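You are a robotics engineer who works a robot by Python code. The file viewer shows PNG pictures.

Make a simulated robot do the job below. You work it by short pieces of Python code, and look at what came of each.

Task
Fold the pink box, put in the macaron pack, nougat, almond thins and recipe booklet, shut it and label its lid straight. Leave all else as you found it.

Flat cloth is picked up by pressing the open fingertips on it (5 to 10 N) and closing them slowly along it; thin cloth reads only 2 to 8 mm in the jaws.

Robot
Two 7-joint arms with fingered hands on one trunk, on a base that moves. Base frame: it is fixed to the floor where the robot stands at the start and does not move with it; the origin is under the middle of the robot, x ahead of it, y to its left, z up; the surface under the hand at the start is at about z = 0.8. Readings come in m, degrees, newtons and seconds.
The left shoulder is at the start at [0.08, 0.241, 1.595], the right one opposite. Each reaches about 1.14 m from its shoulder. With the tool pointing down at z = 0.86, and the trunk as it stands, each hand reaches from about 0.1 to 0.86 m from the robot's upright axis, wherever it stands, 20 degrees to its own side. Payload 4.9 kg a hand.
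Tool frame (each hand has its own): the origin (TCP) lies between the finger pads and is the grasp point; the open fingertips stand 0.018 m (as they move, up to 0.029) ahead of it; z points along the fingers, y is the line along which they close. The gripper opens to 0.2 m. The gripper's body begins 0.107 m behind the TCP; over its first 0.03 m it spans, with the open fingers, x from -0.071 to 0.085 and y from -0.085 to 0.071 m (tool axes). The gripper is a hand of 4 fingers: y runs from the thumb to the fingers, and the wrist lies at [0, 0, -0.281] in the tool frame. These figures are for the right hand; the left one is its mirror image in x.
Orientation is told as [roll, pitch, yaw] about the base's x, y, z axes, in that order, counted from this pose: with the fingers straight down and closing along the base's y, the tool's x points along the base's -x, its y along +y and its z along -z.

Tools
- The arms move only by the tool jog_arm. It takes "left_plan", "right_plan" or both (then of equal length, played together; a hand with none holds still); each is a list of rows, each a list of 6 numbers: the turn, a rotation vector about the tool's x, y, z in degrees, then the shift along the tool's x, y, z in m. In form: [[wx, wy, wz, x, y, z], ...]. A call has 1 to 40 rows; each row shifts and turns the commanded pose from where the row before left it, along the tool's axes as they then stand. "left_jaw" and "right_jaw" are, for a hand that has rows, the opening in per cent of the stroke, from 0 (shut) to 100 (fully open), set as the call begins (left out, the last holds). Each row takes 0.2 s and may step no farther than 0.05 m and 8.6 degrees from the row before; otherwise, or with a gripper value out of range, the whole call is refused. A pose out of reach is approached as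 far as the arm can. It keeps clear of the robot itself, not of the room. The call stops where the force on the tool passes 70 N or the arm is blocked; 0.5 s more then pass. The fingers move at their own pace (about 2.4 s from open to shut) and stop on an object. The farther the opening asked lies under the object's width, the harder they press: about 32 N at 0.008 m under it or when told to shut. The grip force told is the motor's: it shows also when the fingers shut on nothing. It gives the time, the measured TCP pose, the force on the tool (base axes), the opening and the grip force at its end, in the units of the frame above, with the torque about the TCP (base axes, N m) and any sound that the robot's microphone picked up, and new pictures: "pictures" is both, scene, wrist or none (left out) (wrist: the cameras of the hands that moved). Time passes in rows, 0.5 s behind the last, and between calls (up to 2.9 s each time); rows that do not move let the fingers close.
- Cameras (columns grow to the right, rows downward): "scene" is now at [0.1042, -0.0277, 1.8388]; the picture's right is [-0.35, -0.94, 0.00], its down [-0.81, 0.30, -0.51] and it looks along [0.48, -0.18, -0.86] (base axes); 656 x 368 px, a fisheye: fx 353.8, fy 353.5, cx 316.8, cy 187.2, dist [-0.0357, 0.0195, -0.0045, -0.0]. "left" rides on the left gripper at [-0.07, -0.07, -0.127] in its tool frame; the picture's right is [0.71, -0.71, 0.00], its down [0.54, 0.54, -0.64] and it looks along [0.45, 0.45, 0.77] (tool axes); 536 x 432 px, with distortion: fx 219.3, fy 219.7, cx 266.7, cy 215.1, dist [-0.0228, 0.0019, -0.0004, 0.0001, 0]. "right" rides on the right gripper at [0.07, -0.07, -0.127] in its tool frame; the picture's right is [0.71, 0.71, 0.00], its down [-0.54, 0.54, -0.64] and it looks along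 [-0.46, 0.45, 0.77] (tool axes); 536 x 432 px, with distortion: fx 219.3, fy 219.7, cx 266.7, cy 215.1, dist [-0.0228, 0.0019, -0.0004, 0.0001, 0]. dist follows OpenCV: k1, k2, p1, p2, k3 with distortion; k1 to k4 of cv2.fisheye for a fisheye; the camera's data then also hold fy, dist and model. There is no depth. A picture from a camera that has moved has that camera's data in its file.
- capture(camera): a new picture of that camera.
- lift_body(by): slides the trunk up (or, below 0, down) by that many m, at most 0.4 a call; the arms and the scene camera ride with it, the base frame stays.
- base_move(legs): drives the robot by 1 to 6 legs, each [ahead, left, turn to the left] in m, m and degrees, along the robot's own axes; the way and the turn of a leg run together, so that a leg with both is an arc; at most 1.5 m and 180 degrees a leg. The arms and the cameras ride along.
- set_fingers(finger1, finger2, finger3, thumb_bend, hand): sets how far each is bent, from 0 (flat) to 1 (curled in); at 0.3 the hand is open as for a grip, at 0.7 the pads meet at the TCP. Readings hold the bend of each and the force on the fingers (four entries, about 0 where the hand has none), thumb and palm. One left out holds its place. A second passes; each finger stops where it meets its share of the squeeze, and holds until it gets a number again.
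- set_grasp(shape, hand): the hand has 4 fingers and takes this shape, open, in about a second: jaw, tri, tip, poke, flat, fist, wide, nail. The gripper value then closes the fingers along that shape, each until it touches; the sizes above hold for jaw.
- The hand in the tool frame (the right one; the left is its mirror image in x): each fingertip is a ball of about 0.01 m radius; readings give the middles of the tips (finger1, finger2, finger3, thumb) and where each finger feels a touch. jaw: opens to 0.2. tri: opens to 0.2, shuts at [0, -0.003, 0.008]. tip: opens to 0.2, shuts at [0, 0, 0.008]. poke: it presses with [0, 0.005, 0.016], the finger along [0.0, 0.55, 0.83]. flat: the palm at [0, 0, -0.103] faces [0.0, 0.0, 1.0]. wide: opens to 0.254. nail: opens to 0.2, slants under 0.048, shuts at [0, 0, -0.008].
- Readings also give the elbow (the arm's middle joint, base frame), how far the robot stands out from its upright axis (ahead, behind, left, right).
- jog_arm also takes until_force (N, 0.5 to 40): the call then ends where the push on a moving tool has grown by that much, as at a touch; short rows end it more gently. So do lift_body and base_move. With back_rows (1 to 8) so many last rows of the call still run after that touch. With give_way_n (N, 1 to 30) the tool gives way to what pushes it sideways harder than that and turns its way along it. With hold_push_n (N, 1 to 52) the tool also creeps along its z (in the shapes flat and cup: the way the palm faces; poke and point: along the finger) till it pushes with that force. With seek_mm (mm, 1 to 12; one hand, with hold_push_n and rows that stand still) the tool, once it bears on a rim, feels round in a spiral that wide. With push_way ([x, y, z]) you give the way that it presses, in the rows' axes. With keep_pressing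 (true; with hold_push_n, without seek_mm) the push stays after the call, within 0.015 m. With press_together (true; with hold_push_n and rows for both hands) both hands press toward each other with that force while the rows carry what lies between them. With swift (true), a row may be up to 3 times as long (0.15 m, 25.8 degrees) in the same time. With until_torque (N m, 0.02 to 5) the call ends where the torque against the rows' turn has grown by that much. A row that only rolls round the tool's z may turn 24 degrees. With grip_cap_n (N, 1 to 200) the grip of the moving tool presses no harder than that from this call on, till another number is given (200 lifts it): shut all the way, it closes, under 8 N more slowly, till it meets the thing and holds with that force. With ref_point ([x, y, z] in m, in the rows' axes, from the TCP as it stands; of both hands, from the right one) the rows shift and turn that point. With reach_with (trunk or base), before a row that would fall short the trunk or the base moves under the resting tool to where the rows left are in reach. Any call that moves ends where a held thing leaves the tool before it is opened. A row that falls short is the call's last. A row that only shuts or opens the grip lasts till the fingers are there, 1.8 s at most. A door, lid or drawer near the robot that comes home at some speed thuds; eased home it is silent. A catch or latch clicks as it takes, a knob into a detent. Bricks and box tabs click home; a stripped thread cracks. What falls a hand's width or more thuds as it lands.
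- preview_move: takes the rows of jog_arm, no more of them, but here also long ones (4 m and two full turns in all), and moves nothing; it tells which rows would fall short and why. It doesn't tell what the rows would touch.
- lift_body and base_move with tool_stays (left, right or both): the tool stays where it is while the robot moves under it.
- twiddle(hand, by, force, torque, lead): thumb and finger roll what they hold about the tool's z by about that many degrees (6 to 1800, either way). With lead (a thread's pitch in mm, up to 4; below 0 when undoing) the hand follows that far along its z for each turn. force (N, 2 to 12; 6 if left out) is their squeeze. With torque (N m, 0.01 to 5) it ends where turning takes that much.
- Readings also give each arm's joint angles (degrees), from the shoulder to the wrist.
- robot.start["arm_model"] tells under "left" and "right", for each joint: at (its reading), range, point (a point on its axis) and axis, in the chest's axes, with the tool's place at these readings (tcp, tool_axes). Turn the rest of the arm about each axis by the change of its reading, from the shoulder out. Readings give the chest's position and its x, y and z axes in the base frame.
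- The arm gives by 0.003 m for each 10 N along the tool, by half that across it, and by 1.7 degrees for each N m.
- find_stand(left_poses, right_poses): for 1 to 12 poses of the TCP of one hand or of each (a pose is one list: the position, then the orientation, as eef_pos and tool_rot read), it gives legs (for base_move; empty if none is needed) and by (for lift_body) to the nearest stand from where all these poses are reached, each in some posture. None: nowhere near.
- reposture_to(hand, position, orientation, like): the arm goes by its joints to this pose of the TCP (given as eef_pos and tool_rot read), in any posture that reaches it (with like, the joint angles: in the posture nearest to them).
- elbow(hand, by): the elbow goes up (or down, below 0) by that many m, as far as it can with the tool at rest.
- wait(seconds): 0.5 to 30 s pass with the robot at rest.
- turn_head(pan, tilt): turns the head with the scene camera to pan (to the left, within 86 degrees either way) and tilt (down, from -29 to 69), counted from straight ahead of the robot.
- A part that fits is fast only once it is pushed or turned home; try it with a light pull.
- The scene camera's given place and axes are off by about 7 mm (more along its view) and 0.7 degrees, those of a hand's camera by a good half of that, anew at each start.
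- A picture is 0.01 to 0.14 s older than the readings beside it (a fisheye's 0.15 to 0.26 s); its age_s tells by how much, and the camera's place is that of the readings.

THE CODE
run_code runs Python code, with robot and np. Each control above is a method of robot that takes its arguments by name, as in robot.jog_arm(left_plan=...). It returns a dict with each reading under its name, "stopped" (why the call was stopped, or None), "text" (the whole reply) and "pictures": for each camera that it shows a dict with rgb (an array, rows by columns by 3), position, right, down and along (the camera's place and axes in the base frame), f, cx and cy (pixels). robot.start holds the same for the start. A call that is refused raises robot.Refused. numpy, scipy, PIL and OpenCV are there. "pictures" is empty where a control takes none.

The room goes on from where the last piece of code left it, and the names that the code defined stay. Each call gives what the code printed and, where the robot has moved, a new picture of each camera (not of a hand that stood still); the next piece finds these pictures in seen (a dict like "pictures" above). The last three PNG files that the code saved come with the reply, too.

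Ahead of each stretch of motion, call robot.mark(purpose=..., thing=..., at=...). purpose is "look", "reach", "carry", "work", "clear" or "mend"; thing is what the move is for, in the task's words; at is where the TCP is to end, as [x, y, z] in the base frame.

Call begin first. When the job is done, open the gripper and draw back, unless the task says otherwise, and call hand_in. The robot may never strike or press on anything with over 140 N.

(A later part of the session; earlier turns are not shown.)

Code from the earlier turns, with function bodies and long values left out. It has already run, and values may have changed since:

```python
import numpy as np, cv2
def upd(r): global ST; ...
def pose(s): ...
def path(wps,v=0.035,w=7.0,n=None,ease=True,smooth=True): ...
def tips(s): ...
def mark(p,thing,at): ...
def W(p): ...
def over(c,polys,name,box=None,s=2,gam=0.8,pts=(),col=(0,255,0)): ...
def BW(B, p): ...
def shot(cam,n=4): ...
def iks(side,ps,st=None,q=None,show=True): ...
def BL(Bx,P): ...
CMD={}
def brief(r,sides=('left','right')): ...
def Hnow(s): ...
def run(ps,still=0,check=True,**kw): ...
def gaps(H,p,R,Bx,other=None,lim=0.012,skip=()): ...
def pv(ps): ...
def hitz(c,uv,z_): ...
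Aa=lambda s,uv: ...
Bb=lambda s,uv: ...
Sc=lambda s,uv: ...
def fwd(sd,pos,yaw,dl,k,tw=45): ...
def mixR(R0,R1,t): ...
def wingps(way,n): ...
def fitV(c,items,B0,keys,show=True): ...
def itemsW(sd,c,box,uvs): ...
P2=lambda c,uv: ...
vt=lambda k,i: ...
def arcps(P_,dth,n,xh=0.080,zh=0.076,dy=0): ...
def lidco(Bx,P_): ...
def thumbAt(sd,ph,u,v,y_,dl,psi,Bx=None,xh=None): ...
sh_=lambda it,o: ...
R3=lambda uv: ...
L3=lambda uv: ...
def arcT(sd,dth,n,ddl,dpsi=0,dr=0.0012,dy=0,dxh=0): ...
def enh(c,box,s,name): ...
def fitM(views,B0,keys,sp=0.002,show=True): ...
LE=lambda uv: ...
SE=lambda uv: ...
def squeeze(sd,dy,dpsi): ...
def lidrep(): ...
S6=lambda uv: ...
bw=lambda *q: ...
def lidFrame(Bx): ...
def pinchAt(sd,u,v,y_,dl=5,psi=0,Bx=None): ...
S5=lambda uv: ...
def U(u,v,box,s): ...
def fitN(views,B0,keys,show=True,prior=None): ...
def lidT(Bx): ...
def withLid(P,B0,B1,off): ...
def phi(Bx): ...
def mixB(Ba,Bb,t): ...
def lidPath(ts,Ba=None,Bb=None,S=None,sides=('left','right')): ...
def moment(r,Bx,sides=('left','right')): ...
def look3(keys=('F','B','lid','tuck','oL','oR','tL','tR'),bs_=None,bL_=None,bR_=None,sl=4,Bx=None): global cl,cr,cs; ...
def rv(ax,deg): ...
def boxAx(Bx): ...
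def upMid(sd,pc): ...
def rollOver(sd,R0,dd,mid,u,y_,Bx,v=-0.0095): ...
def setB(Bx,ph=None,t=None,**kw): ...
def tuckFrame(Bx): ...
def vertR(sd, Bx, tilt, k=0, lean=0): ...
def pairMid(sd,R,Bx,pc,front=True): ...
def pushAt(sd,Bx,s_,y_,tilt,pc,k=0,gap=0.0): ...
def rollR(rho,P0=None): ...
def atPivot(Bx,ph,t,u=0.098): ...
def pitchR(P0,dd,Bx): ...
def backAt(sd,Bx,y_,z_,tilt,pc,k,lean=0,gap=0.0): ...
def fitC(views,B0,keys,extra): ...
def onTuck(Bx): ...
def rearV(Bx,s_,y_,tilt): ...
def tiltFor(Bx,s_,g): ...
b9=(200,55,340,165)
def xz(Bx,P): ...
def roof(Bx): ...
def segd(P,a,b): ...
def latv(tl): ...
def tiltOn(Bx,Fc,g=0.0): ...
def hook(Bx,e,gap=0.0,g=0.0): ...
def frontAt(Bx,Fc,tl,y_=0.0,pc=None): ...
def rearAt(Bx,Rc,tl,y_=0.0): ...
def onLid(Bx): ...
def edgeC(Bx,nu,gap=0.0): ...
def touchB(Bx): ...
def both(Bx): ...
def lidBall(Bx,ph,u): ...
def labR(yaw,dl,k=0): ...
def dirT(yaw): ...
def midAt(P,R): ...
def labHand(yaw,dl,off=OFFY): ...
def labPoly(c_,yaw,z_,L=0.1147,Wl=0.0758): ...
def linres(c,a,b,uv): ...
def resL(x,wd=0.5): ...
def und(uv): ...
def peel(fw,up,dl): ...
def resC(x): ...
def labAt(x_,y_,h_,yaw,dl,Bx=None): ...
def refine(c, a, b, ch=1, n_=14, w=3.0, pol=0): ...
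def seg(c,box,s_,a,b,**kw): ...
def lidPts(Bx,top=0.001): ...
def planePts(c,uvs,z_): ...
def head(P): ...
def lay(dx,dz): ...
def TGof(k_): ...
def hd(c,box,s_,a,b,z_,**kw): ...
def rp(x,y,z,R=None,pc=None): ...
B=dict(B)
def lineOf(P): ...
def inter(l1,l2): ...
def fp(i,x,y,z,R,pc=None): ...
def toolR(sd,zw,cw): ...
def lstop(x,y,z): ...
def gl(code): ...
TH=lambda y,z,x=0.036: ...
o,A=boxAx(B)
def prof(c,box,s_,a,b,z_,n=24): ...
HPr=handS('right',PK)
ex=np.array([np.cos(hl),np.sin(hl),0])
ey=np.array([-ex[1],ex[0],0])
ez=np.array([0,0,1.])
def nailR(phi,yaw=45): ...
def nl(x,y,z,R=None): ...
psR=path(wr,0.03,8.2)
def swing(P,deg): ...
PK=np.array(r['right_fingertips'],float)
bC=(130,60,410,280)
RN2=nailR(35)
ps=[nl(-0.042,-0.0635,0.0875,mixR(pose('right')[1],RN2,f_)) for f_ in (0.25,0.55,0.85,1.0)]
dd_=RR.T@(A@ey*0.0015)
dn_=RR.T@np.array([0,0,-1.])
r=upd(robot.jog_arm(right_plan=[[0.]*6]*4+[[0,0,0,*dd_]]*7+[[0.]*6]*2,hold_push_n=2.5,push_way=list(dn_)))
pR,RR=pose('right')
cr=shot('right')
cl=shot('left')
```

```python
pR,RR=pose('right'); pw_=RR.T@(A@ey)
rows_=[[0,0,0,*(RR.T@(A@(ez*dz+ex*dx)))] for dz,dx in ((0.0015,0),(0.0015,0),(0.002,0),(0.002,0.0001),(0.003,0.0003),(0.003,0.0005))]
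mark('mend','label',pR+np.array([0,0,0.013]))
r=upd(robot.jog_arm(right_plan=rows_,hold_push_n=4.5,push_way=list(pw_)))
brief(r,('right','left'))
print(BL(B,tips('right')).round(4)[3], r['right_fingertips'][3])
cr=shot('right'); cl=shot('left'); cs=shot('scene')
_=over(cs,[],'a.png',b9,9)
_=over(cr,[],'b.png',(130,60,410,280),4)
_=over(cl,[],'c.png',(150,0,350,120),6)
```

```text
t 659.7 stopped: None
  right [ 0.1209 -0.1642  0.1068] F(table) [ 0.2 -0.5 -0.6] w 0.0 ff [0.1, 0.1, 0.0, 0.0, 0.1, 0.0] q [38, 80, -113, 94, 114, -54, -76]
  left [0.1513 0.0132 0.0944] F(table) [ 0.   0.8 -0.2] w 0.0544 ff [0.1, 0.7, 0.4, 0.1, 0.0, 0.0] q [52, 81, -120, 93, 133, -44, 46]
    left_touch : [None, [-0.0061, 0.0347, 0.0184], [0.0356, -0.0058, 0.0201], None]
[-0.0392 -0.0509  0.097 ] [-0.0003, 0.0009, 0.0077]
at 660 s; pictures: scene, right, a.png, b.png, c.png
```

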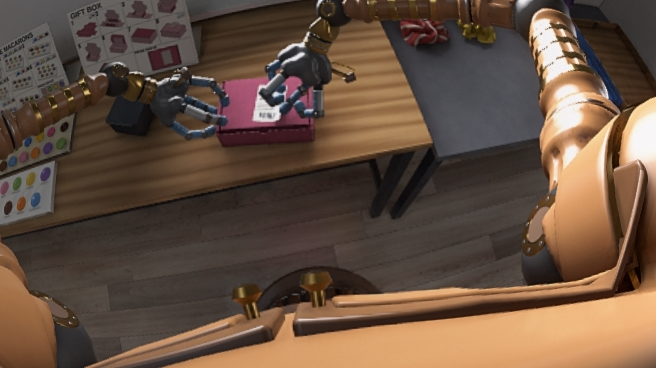

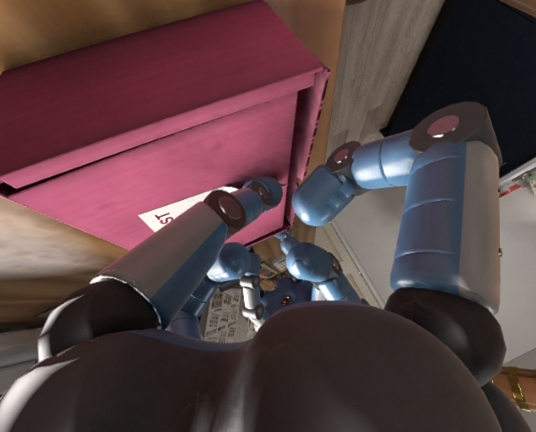

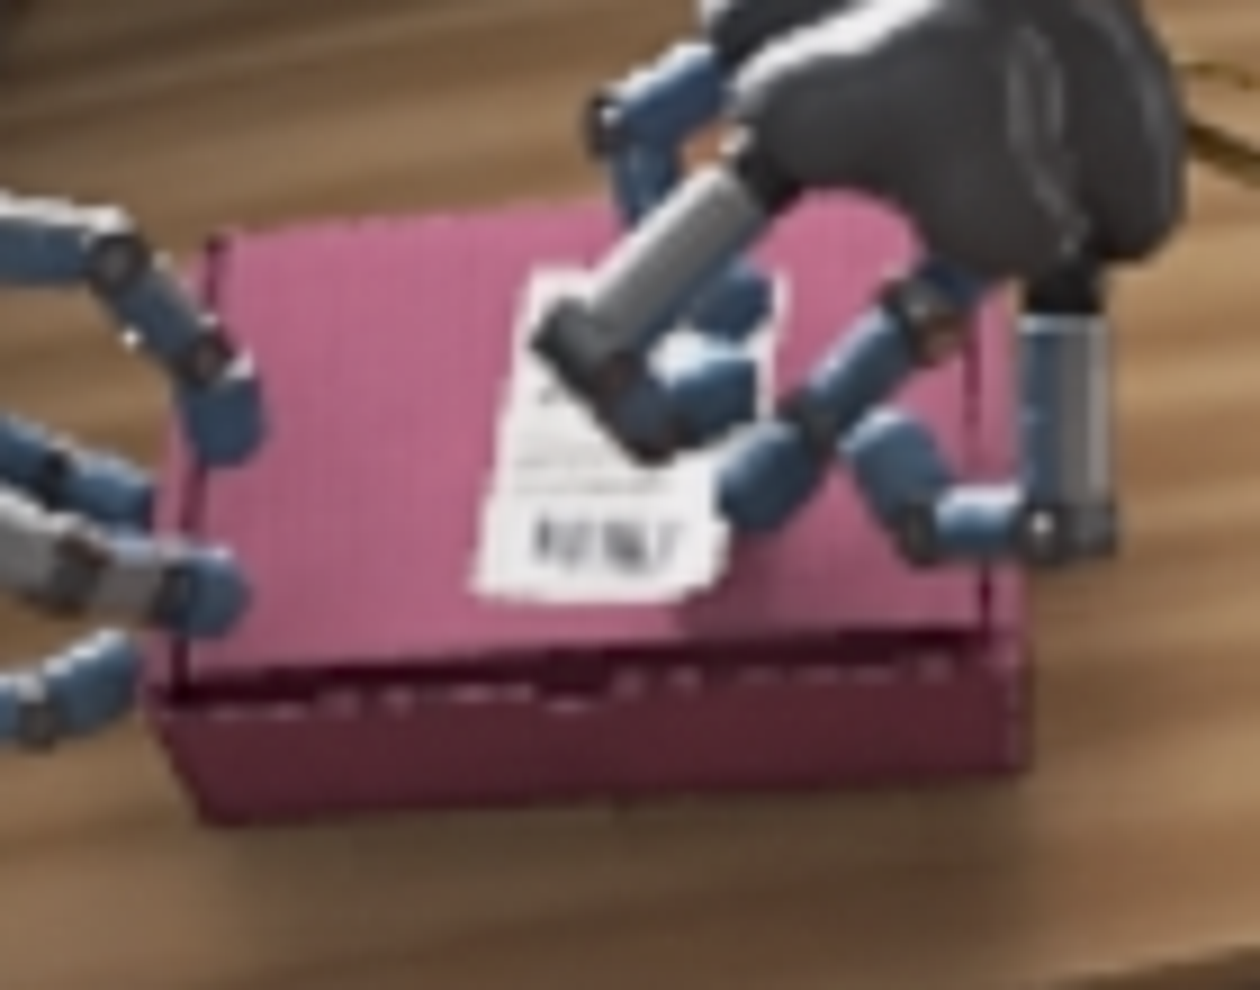

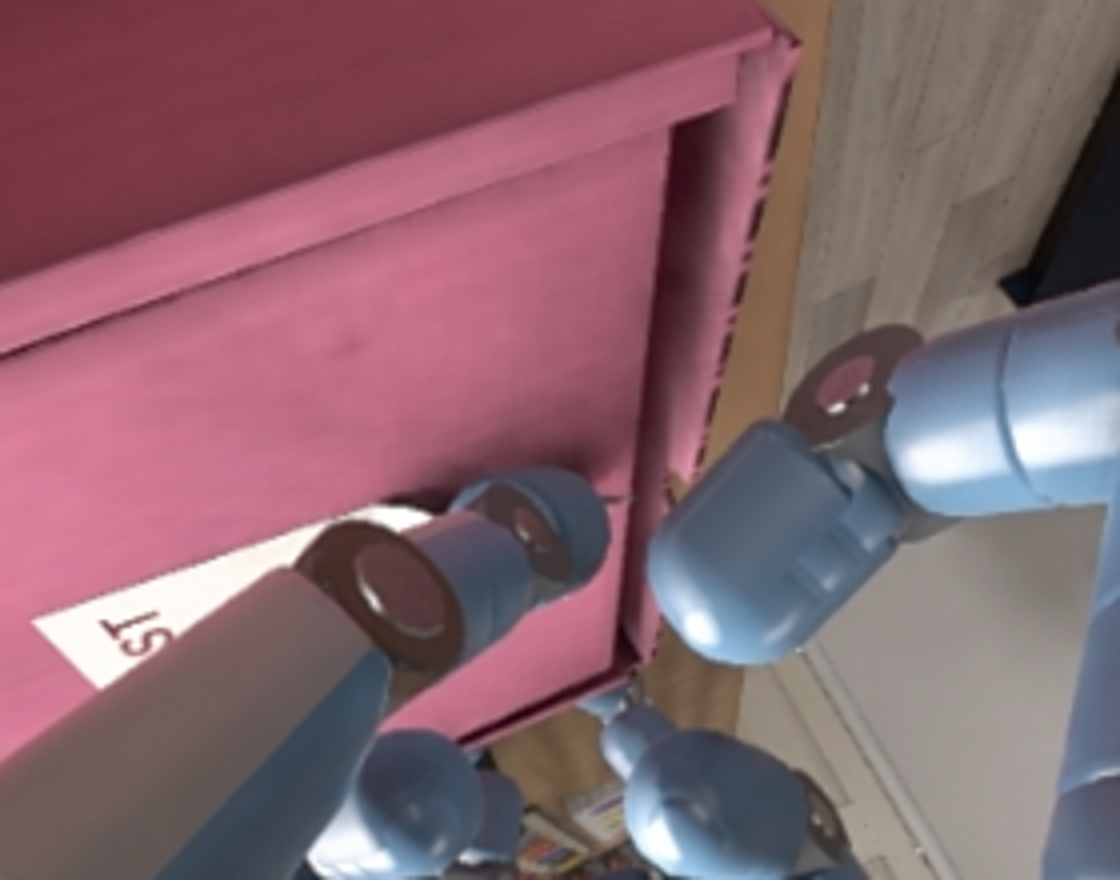

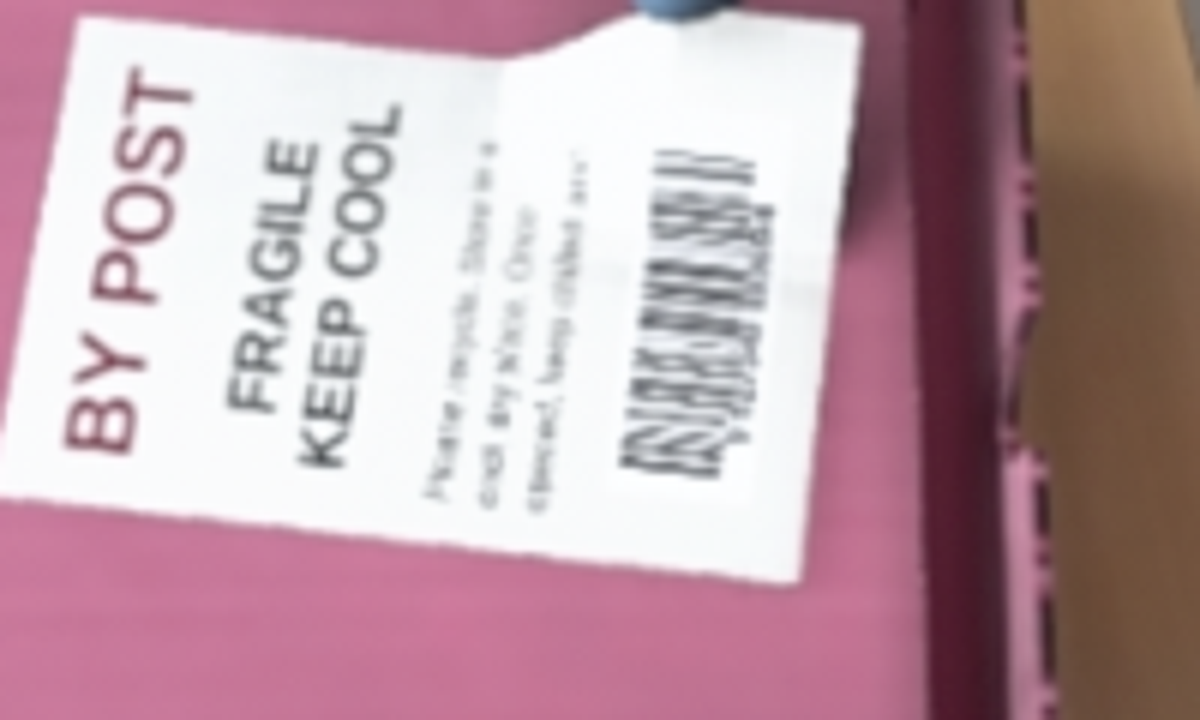

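```python
cr=shot('right',8); cl=shot('left',8)
bD=(150,0,350,120)
def rayB(c,uv):
    a=BL(B,W(hitz(c,uv,0.05))[None])[0]; b=BL(B,W(hitz(c,uv,0.12))[None])[0]; return a,(b-a)/np.linalg.norm(b-a)
def onB(c,uv,z): 
    a,d_=rayB(c,uv); return a+d_*(z-a[2])/d_[2]
for z_ in (0.076,0.079):
    cs_={k:onB(cl,U(*uv,bD,6),z_) for k,uv in dict(FR=(77,16),FL=(-3,497),NL=(800,583),NR=(862,25),K=(500,61)).items()}
    print(z_,{k:v.round(4).tolist() for k,v in cs_.items()})
    print('  len',np.linalg.norm(cs_['FL']-cs_['NL']).round(4),'wid',np.linalg.norm(cs_['FL']-cs_['FR']).round(4))
z_=0.0785
cs_={k:onB(cl,U(*uv,bD,6),z_) for k,uv in dict(FR=(77,16),FL=(-3,497),NL=(800,583)).items()}
NR0l=cs_['FR']+cs_['NL']-cs_['FL']; aL,dLr=rayB(cl,U(862,25,bD,6))
_=over(cr,[],'b.png',(200,150,320,230),10)
_=over(cl,[],'c.png',(220,0,320,70),12)
for z_ in (0.073,0.076):
    FRr=onB(cr,U(33,620,bC,4),z_); K_=onB(cr,U(330,517,bC,4),z_); u_=(K_-FRr)/np.linalg.norm(K_-FRr); NR0r=FRr+u_*0.1147
    aR,dRr=rayB(cr,U(630,497,bC,4))
    M_=np.zeros((3,3)); v_=np.zeros(3)
    for a_,d_ in ((aL-NR0l,dLr),(aR-NR0r,dRr)):
        Pm=np.eye(3)-np.outer(d_,d_); M_+=Pm; v_+=Pm@a_
    X=np.linalg.solve(M_,v_); X2=np.array([X@ex,X@ey,X[2]])
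    print(z_,FRr.round(4),NR0r.round(4),'shift',X2.round(4),'w',((X2[1]**2+X2[2]**2)/(2*X2[1])).round(4),'cam elev',np.degrees(np.arctan2(dRr[2],-dRr@ey)).round(1),'left elev',np.degrees(np.arctan2(dLr[2],dLr@ey)).round(1))
```

```text
0.076 {'FR': [0.0525, -0.0613, 0.076], 'FL': [0.0608, 0.0147, 0.076], 'NL': [-0.0524, 0.0302, 0.076], 'NR': [-0.0631, -0.0564, 0.076], 'K': [-0.0102, -0.0517, 0.076]}
  len 0.1143 wid 0.0764
0.079 {'FR': [0.051, -0.0577, 0.079], 'FL': [0.0591, 0.0169, 0.079], 'NL': [-0.0522, 0.0321, 0.079], 'NR': [-0.0627, -0.053, 0.079], 'K': [-0.0107, -0.0483, 0.079]}
  len 0.1123 wid 0.0751
0.073 [ 0.0575 -0.0603  0.073 ] [-0.057  -0.0527  0.073 ] shift [-0.0012  0.0066  0.0149] w 0.0201 cam elev 28.3 left elev 40.8
0.076 [ 0.0554 -0.0648  0.076 ] [-0.059  -0.0572  0.076 ] shift [0.0004 0.0071 0.0144] w 0.0182 cam elev 28.3 left elev 40.8
at 660 s; pictures: b.png, c.png
```

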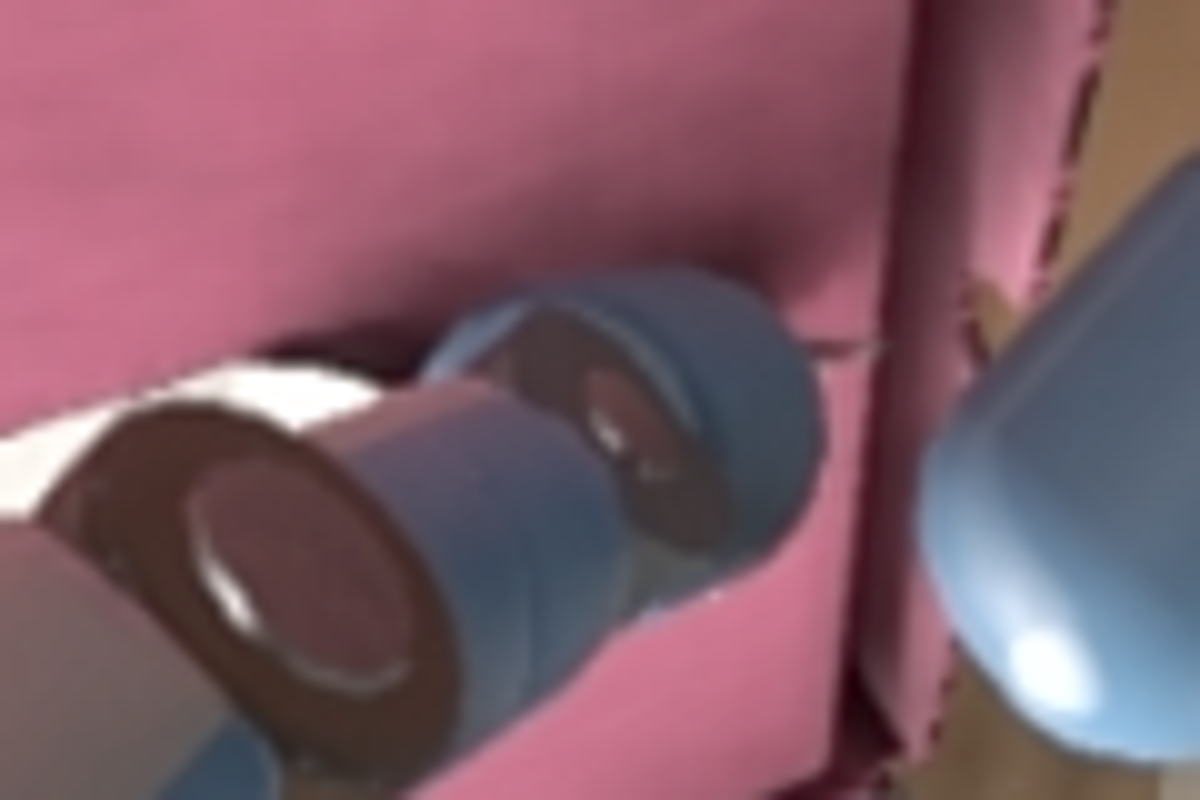

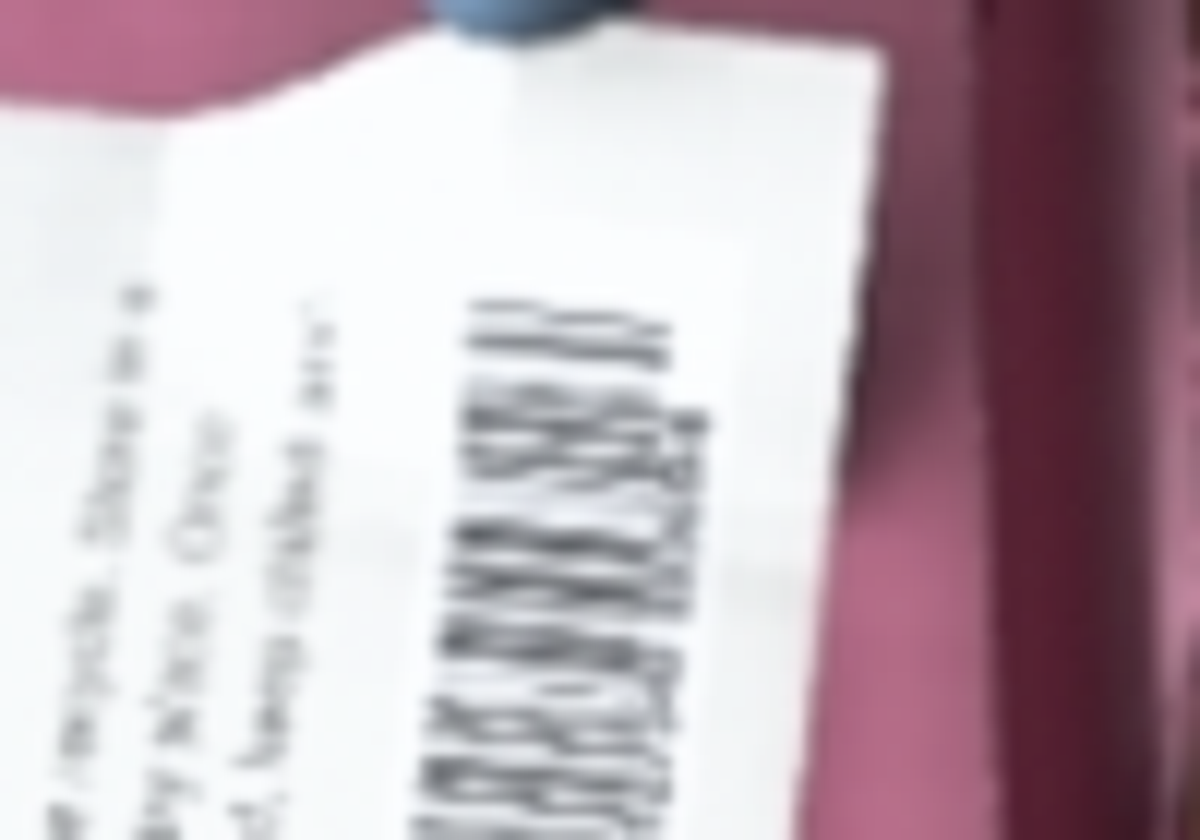

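```python
CMD.clear()
NC=np.array([-0.0056,-0.0016,0.0195])
pR,RR=pose('right'); c0=BL(B,(pR+RR@NC)[None])[0]; print(c0.round(4))
Hf=c0-0.0234*(-np.cos(np.radians(35))*ey+np.sin(np.radians(35))*ez); print('hinge',Hf.round(4))
def cpose(th,r_,R_,dx=0):
    t_=np.radians(th); return (BW(B,Hf+ex*dx+r_*(-np.cos(t_)*ey+np.sin(t_)*ez)).ravel()-R_@NC,R_)
RN3=nailR(50,30)
ps=[cpose(th,r_,mixR(RR,RN3,f_)) for th,r_,f_ in ((39,0.0225,0.08),(46,0.0218,0.22),(54,0.0215,0.38),(62,0.0215,0.55),(70,0.0215,0.72),(78,0.0215,0.87),(86,0.0215,0.97),(93,0.021,1),(98,0.020,1))]
print(pv({'right':ps})); _=iks('right',ps)
pl,Rl=pose('left'); print(gaps(HPr,*ps[-1],B,(Hnow('left'),pl,Rl),0.03),gaps(HPr,*cpose(98,0.006,RN3),B,None,0.02))
mark('mend','label',ps[-1][0])
r=run({'right':ps},until_force=4)
pR,RR=pose('right'); print(BL(B,(pR+RR@NC)[None])[0].round(4)-Hf.round(4))
cr=shot('right'); cl=shot('left'); cs=shot('scene')
_=over(cs,[],'a.png',b9,9)
_=over(cr,[],'b.png',(170,120,350,260),6)
_=over(cl,[],'c.png',(150,0,350,120),6)
```

```text
[-0.0379 -0.044   0.0859]
hinge [-0.0355 -0.025   0.0724]
every row is in reach
right ik [  47.   70. -110.   94.  119.  -48.  -77.] err 0.0002
{'lid:th': 15, 'tR:th': 29, 'iR:th': 29, 'wR:th': 30} {'lid:th': 1, 'oR:th': 17, 'tR:th': 16, 'iR:th': 16, 'wR:th': 16}
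  err right [ 1.3  0.7 -0.9] 0.3
t 661.8 stopped: None
  right [ 0.1265 -0.146   0.1091] F(table) [-0.3 -0.7 -0.5] w 0.0 ff [0.0, 0.0, 0.0, 0.0, 0.1, 0.1] q [47, 70, -110, 95, 119, -48, -76]
    left_touch : [None, [-0.0061, 0.0344, 0.0197], None, None]
[0.0015 0.0038 0.019 ]
at 662 s; pictures: scene, right, a.png, b.png, c.png
```

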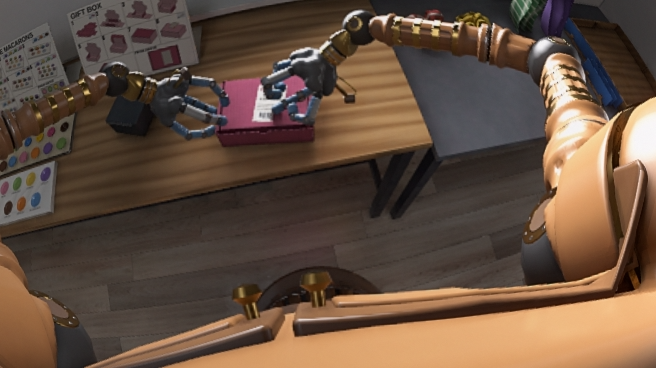

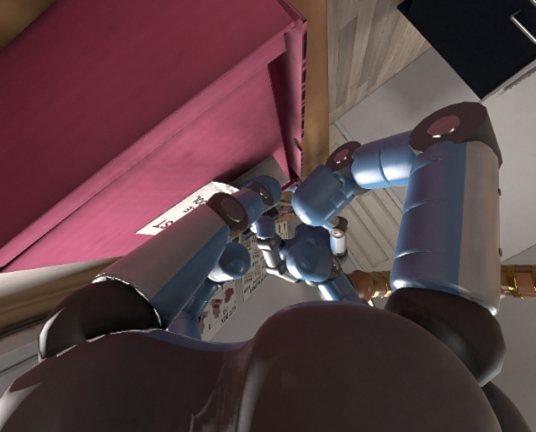

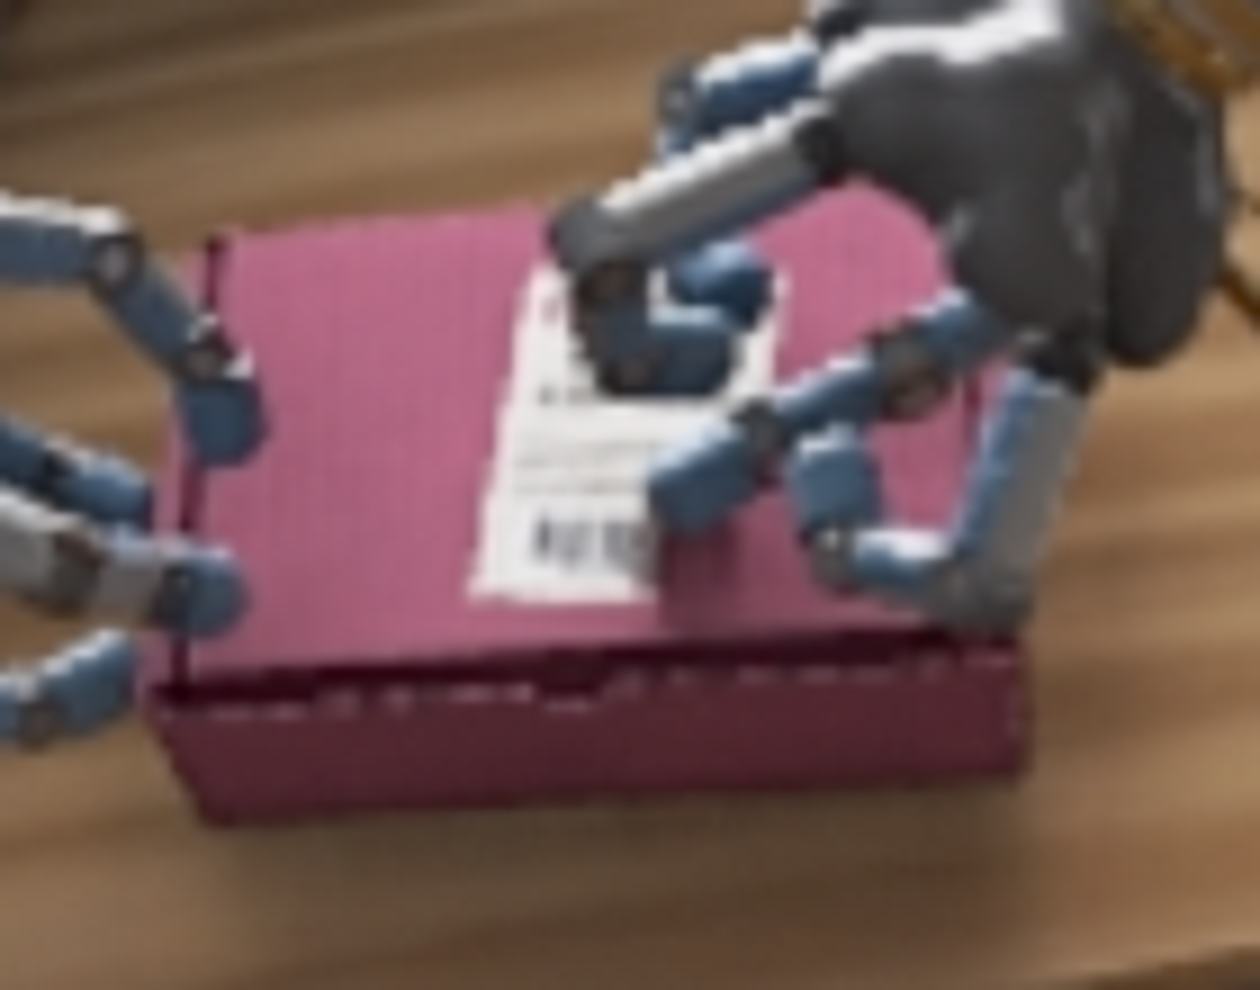

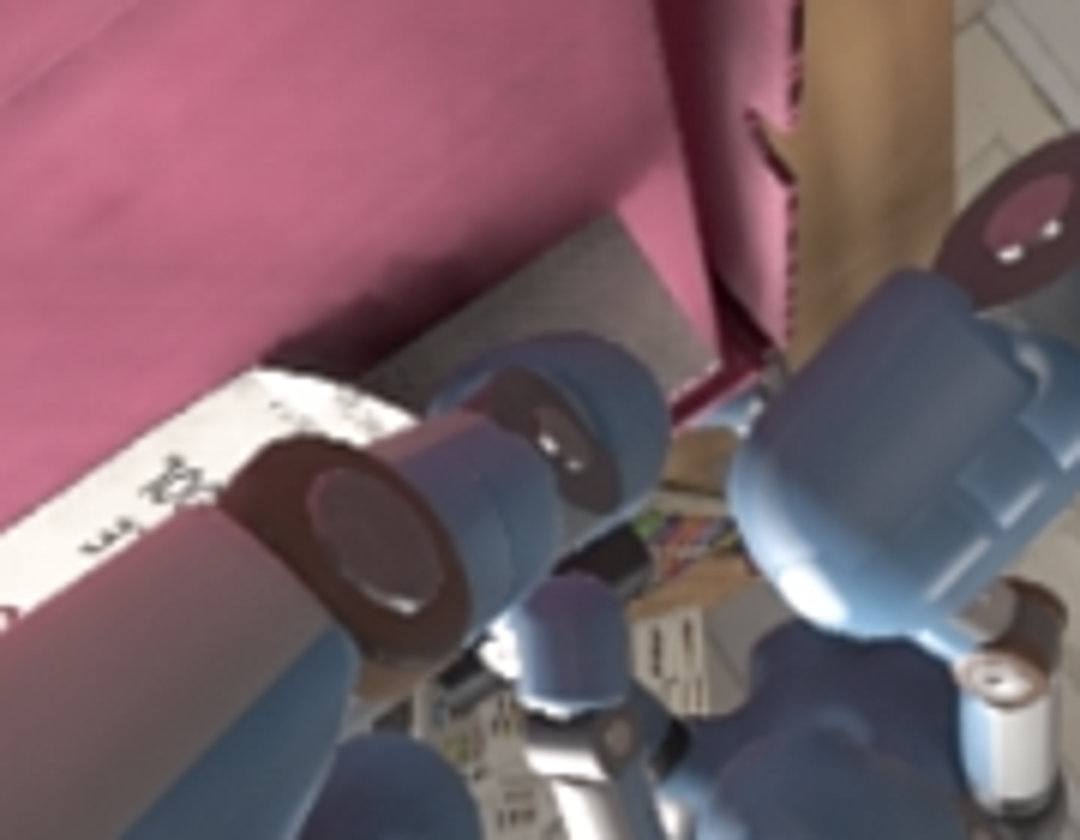

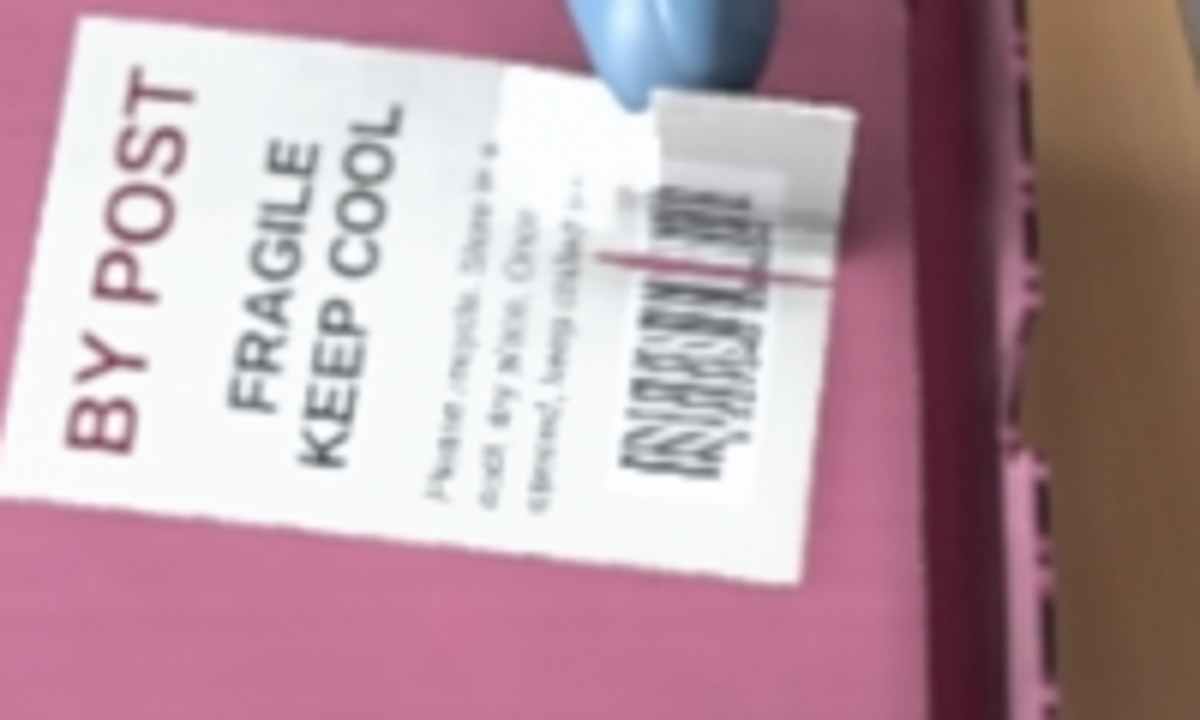

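```python
bE=(170,120,350,260)
pR,RR=pose('right'); tipB=BL(B,tips('right'))[3]; cB=BL(B,(pR+RR@NC)[None])[0]; print('tip',tipB.round(4),'corner',cB.round(4))
print('cam',BL(B,np.array(cr['position'])[None]).round(4))
for nm_,uv in dict(base=(615,207),top=(720,362),base2=(365,378)).items():
    a_,d_=rayB(cr,U(*uv,bE,6))
    print(nm_,[ (a_+d_*(y_-a_[1])/d_[1]).round(4).tolist() for y_ in (-0.03,-0.025,-0.02,-0.015)])
z_=0.076
cs_={k:onB(cl,U(*uv,bD,6),z_) for k,uv in dict(FR=(77,16),FL=(-3,497),NL=(800,585),H=(835,282),H2=(598,258)).items()}
print({k:v.round(4).tolist() for k,v in cs_.items()}, np.linalg.norm(cs_['H']-cs_['NL']))
a_,d_=rayB(cl,U(858,110,bD,6)); print([(a_+d_*(z-a_[2])/d_[2]).round(4).tolist() for z in (0.095,0.098,0.101,0.104)])
_=over(cr,[],'b.png',(220,140,320,220),11,pts=[pR+RR@NC,tips('right')[3]])
_=over(cl,[],'c.png',(220,0,320,70),12,pts=[pR+RR@NC,tips('right')[3]])
_=over(cs,[],'a.png',(255,95,305,135),22,pts=[pR+RR@NC,tips('right')[3]])
```

```text
tip [-0.036  -0.0301  0.0996] corner [-0.034  -0.0212  0.0914]
cam [[-0.0417 -0.2019  0.1347]]
base [[-0.0571, -0.03, 0.0732], [-0.0575, -0.025, 0.0714], [-0.058, -0.02, 0.0696], [-0.0584, -0.015, 0.0678]]
top [[-0.0568, -0.03, 0.0988], [-0.0572, -0.025, 0.0977], [-0.0576, -0.02, 0.0967], [-0.0581, -0.015, 0.0956]]
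base2 [[-0.016, -0.03, 0.0725], [-0.0153, -0.025, 0.0707], [-0.0146, -0.02, 0.0689], [-0.0138, -0.015, 0.0671]]
{'FR': [0.0527, -0.0612, 0.076], 'FL': [0.0609, 0.0148, 0.076], 'NL': [-0.0523, 0.0305, 0.076], 'H': [-0.0581, -0.0153, 0.076], 'H2': [-0.0244, -0.0196, 0.076]} 0.04614247224387091
[[-0.0596, -0.0222, 0.095], [-0.0592, -0.019, 0.098], [-0.0588, -0.0158, 0.101], [-0.0584, -0.0126, 0.104]]
at 662 s; pictures: b.png, c.png, a.png
```

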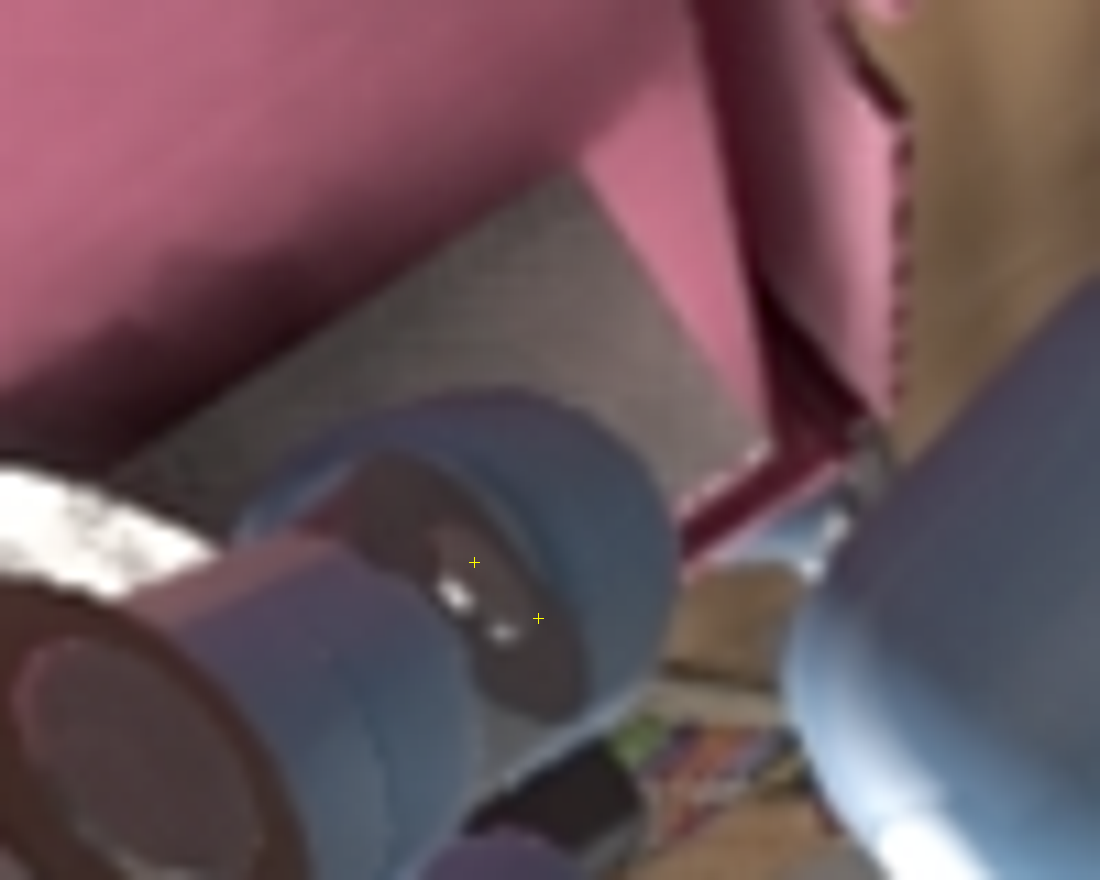

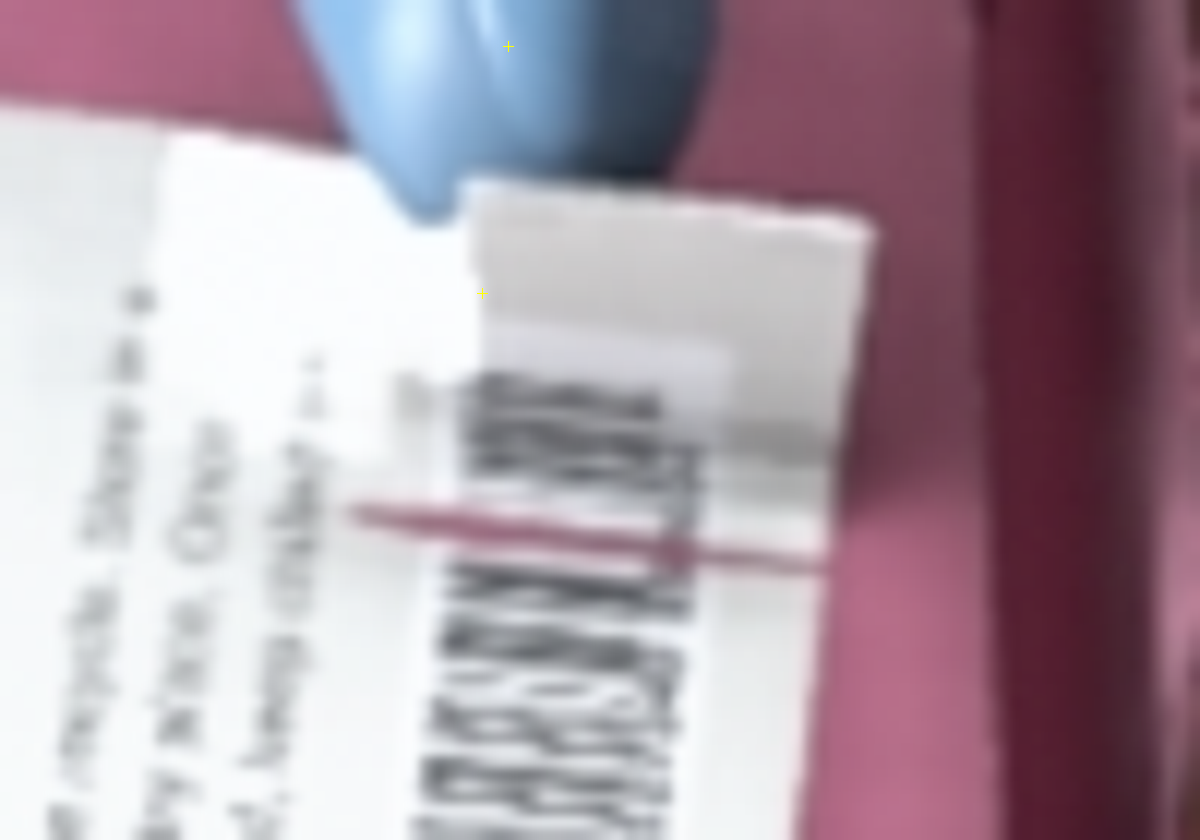

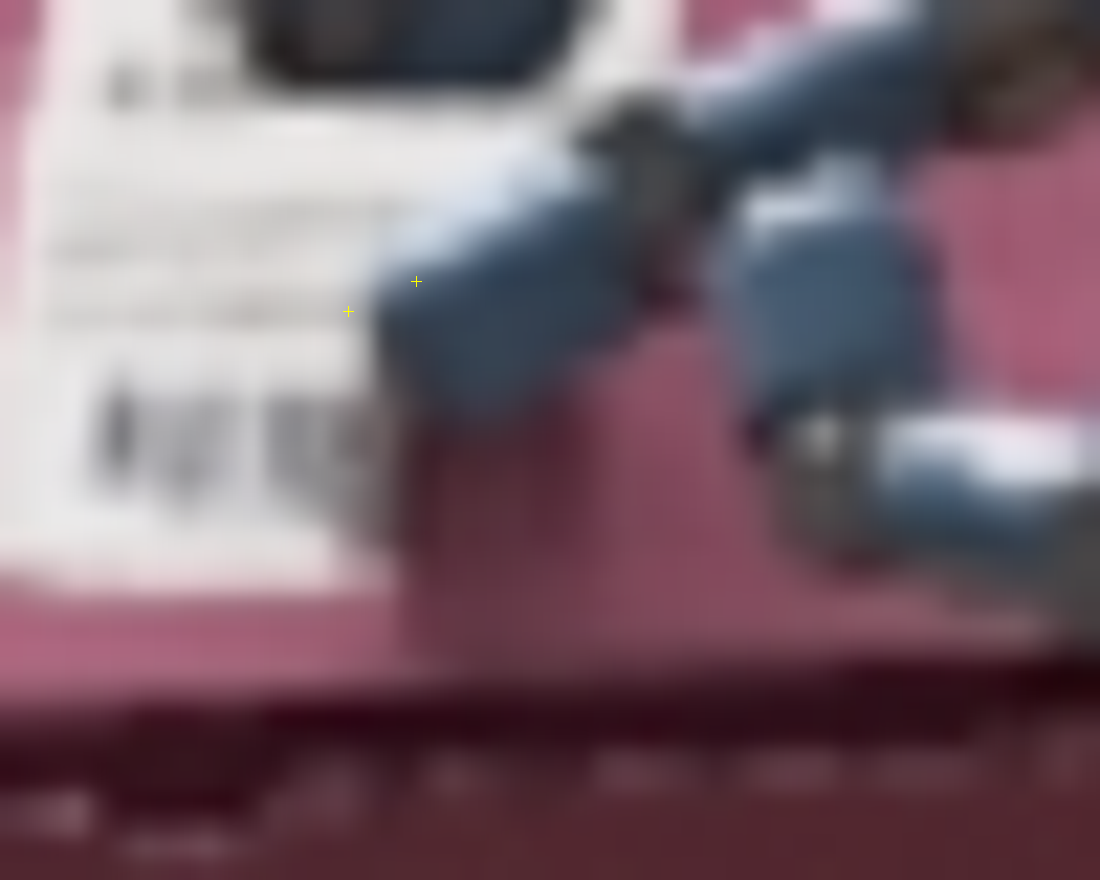

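```python
CMD.clear(); pR,RR=pose('right')
RN4=nailR(10,0); PK[3]=[0,0.001,0.0075]
ps=[nl(-0.0365,-0.0303,0.0965,RR),nl(-0.037,-0.0307,0.0928,RR)]+[nl(-0.037-0.002*f_,-0.031-0.0062*f_,0.0915-0.0017*f_,mixR(RR,RN4,f_)) for f_ in (0.1,0.26,0.43,0.6,0.77,0.92,1.0)]
print(pv({'right':ps})); _=iks('right',ps)
pl,Rl=pose('left'); print([gaps(HPr,*p_,B,(Hnow('left'),pl,Rl),0.012) for p_ in ps[::2]])
mark('mend','label',ps[-1][0])
r=run({'right':ps},until_force=4)
print(BL(B,tips('right')).round(4)[3])
if r['stopped'] is None:
    r=upd(robot.set_fingers(finger2=0.55,hand='right')); print(r['right_fingertips'],r['right_bend'],r['right_shape'],r['right_finger forces'])
    print(BL(B,tips('right')).round(4))
cr=shot('right'); cl=shot('left'); cs=shot('scene')
_=over(cs,[],'a.png',b9,9)
_=over(cr,[],'b.png',(170,120,350,260),6)
_=over(cl,[],'c.png',(150,0,350,120),6)
```

```text
every row is in reach
right ik [  18.  103. -133.  107.   88.  -35.   13.] err 0.0002
[{'lid:th': 9}, {'lid:th': 4}, {'lid:th': 3}, {'lid:th': 3}, {'lid:th': 2}]
  err right [-0.   1.  -0.3] 0.1
t 664.0 stopped: None
  right [ 0.1205 -0.1473  0.1007] F(table) [-0.1  0.1 -0.1] w 0.0 ff [0.0, 0.0, 0.0, 0.0, 0.0, 0.1] q [22, 99, -129, 108, 84, -41, 13]
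[-0.039  -0.0371  0.0882]
[[0.0341, 0.0003, -0.0381], [0.0004, 0.0207, -0.032], [-0.0348, -0.0005, -0.0381], [-0.0003, 0.0, 0.0086]] [0.75, 0.79, 0.75, 0.8] fingers [0.1, 0.0, 0.1, 0.0, 0.0, 0.0]
[[-0.0743 -0.0408  0.1343]
 [-0.0383 -0.024   0.1318]
 [-0.0061 -0.0501  0.1341]
 [-0.0393 -0.0374  0.0882]]
at 665 s; pictures: scene, right, a.png, b.png, c.png
```

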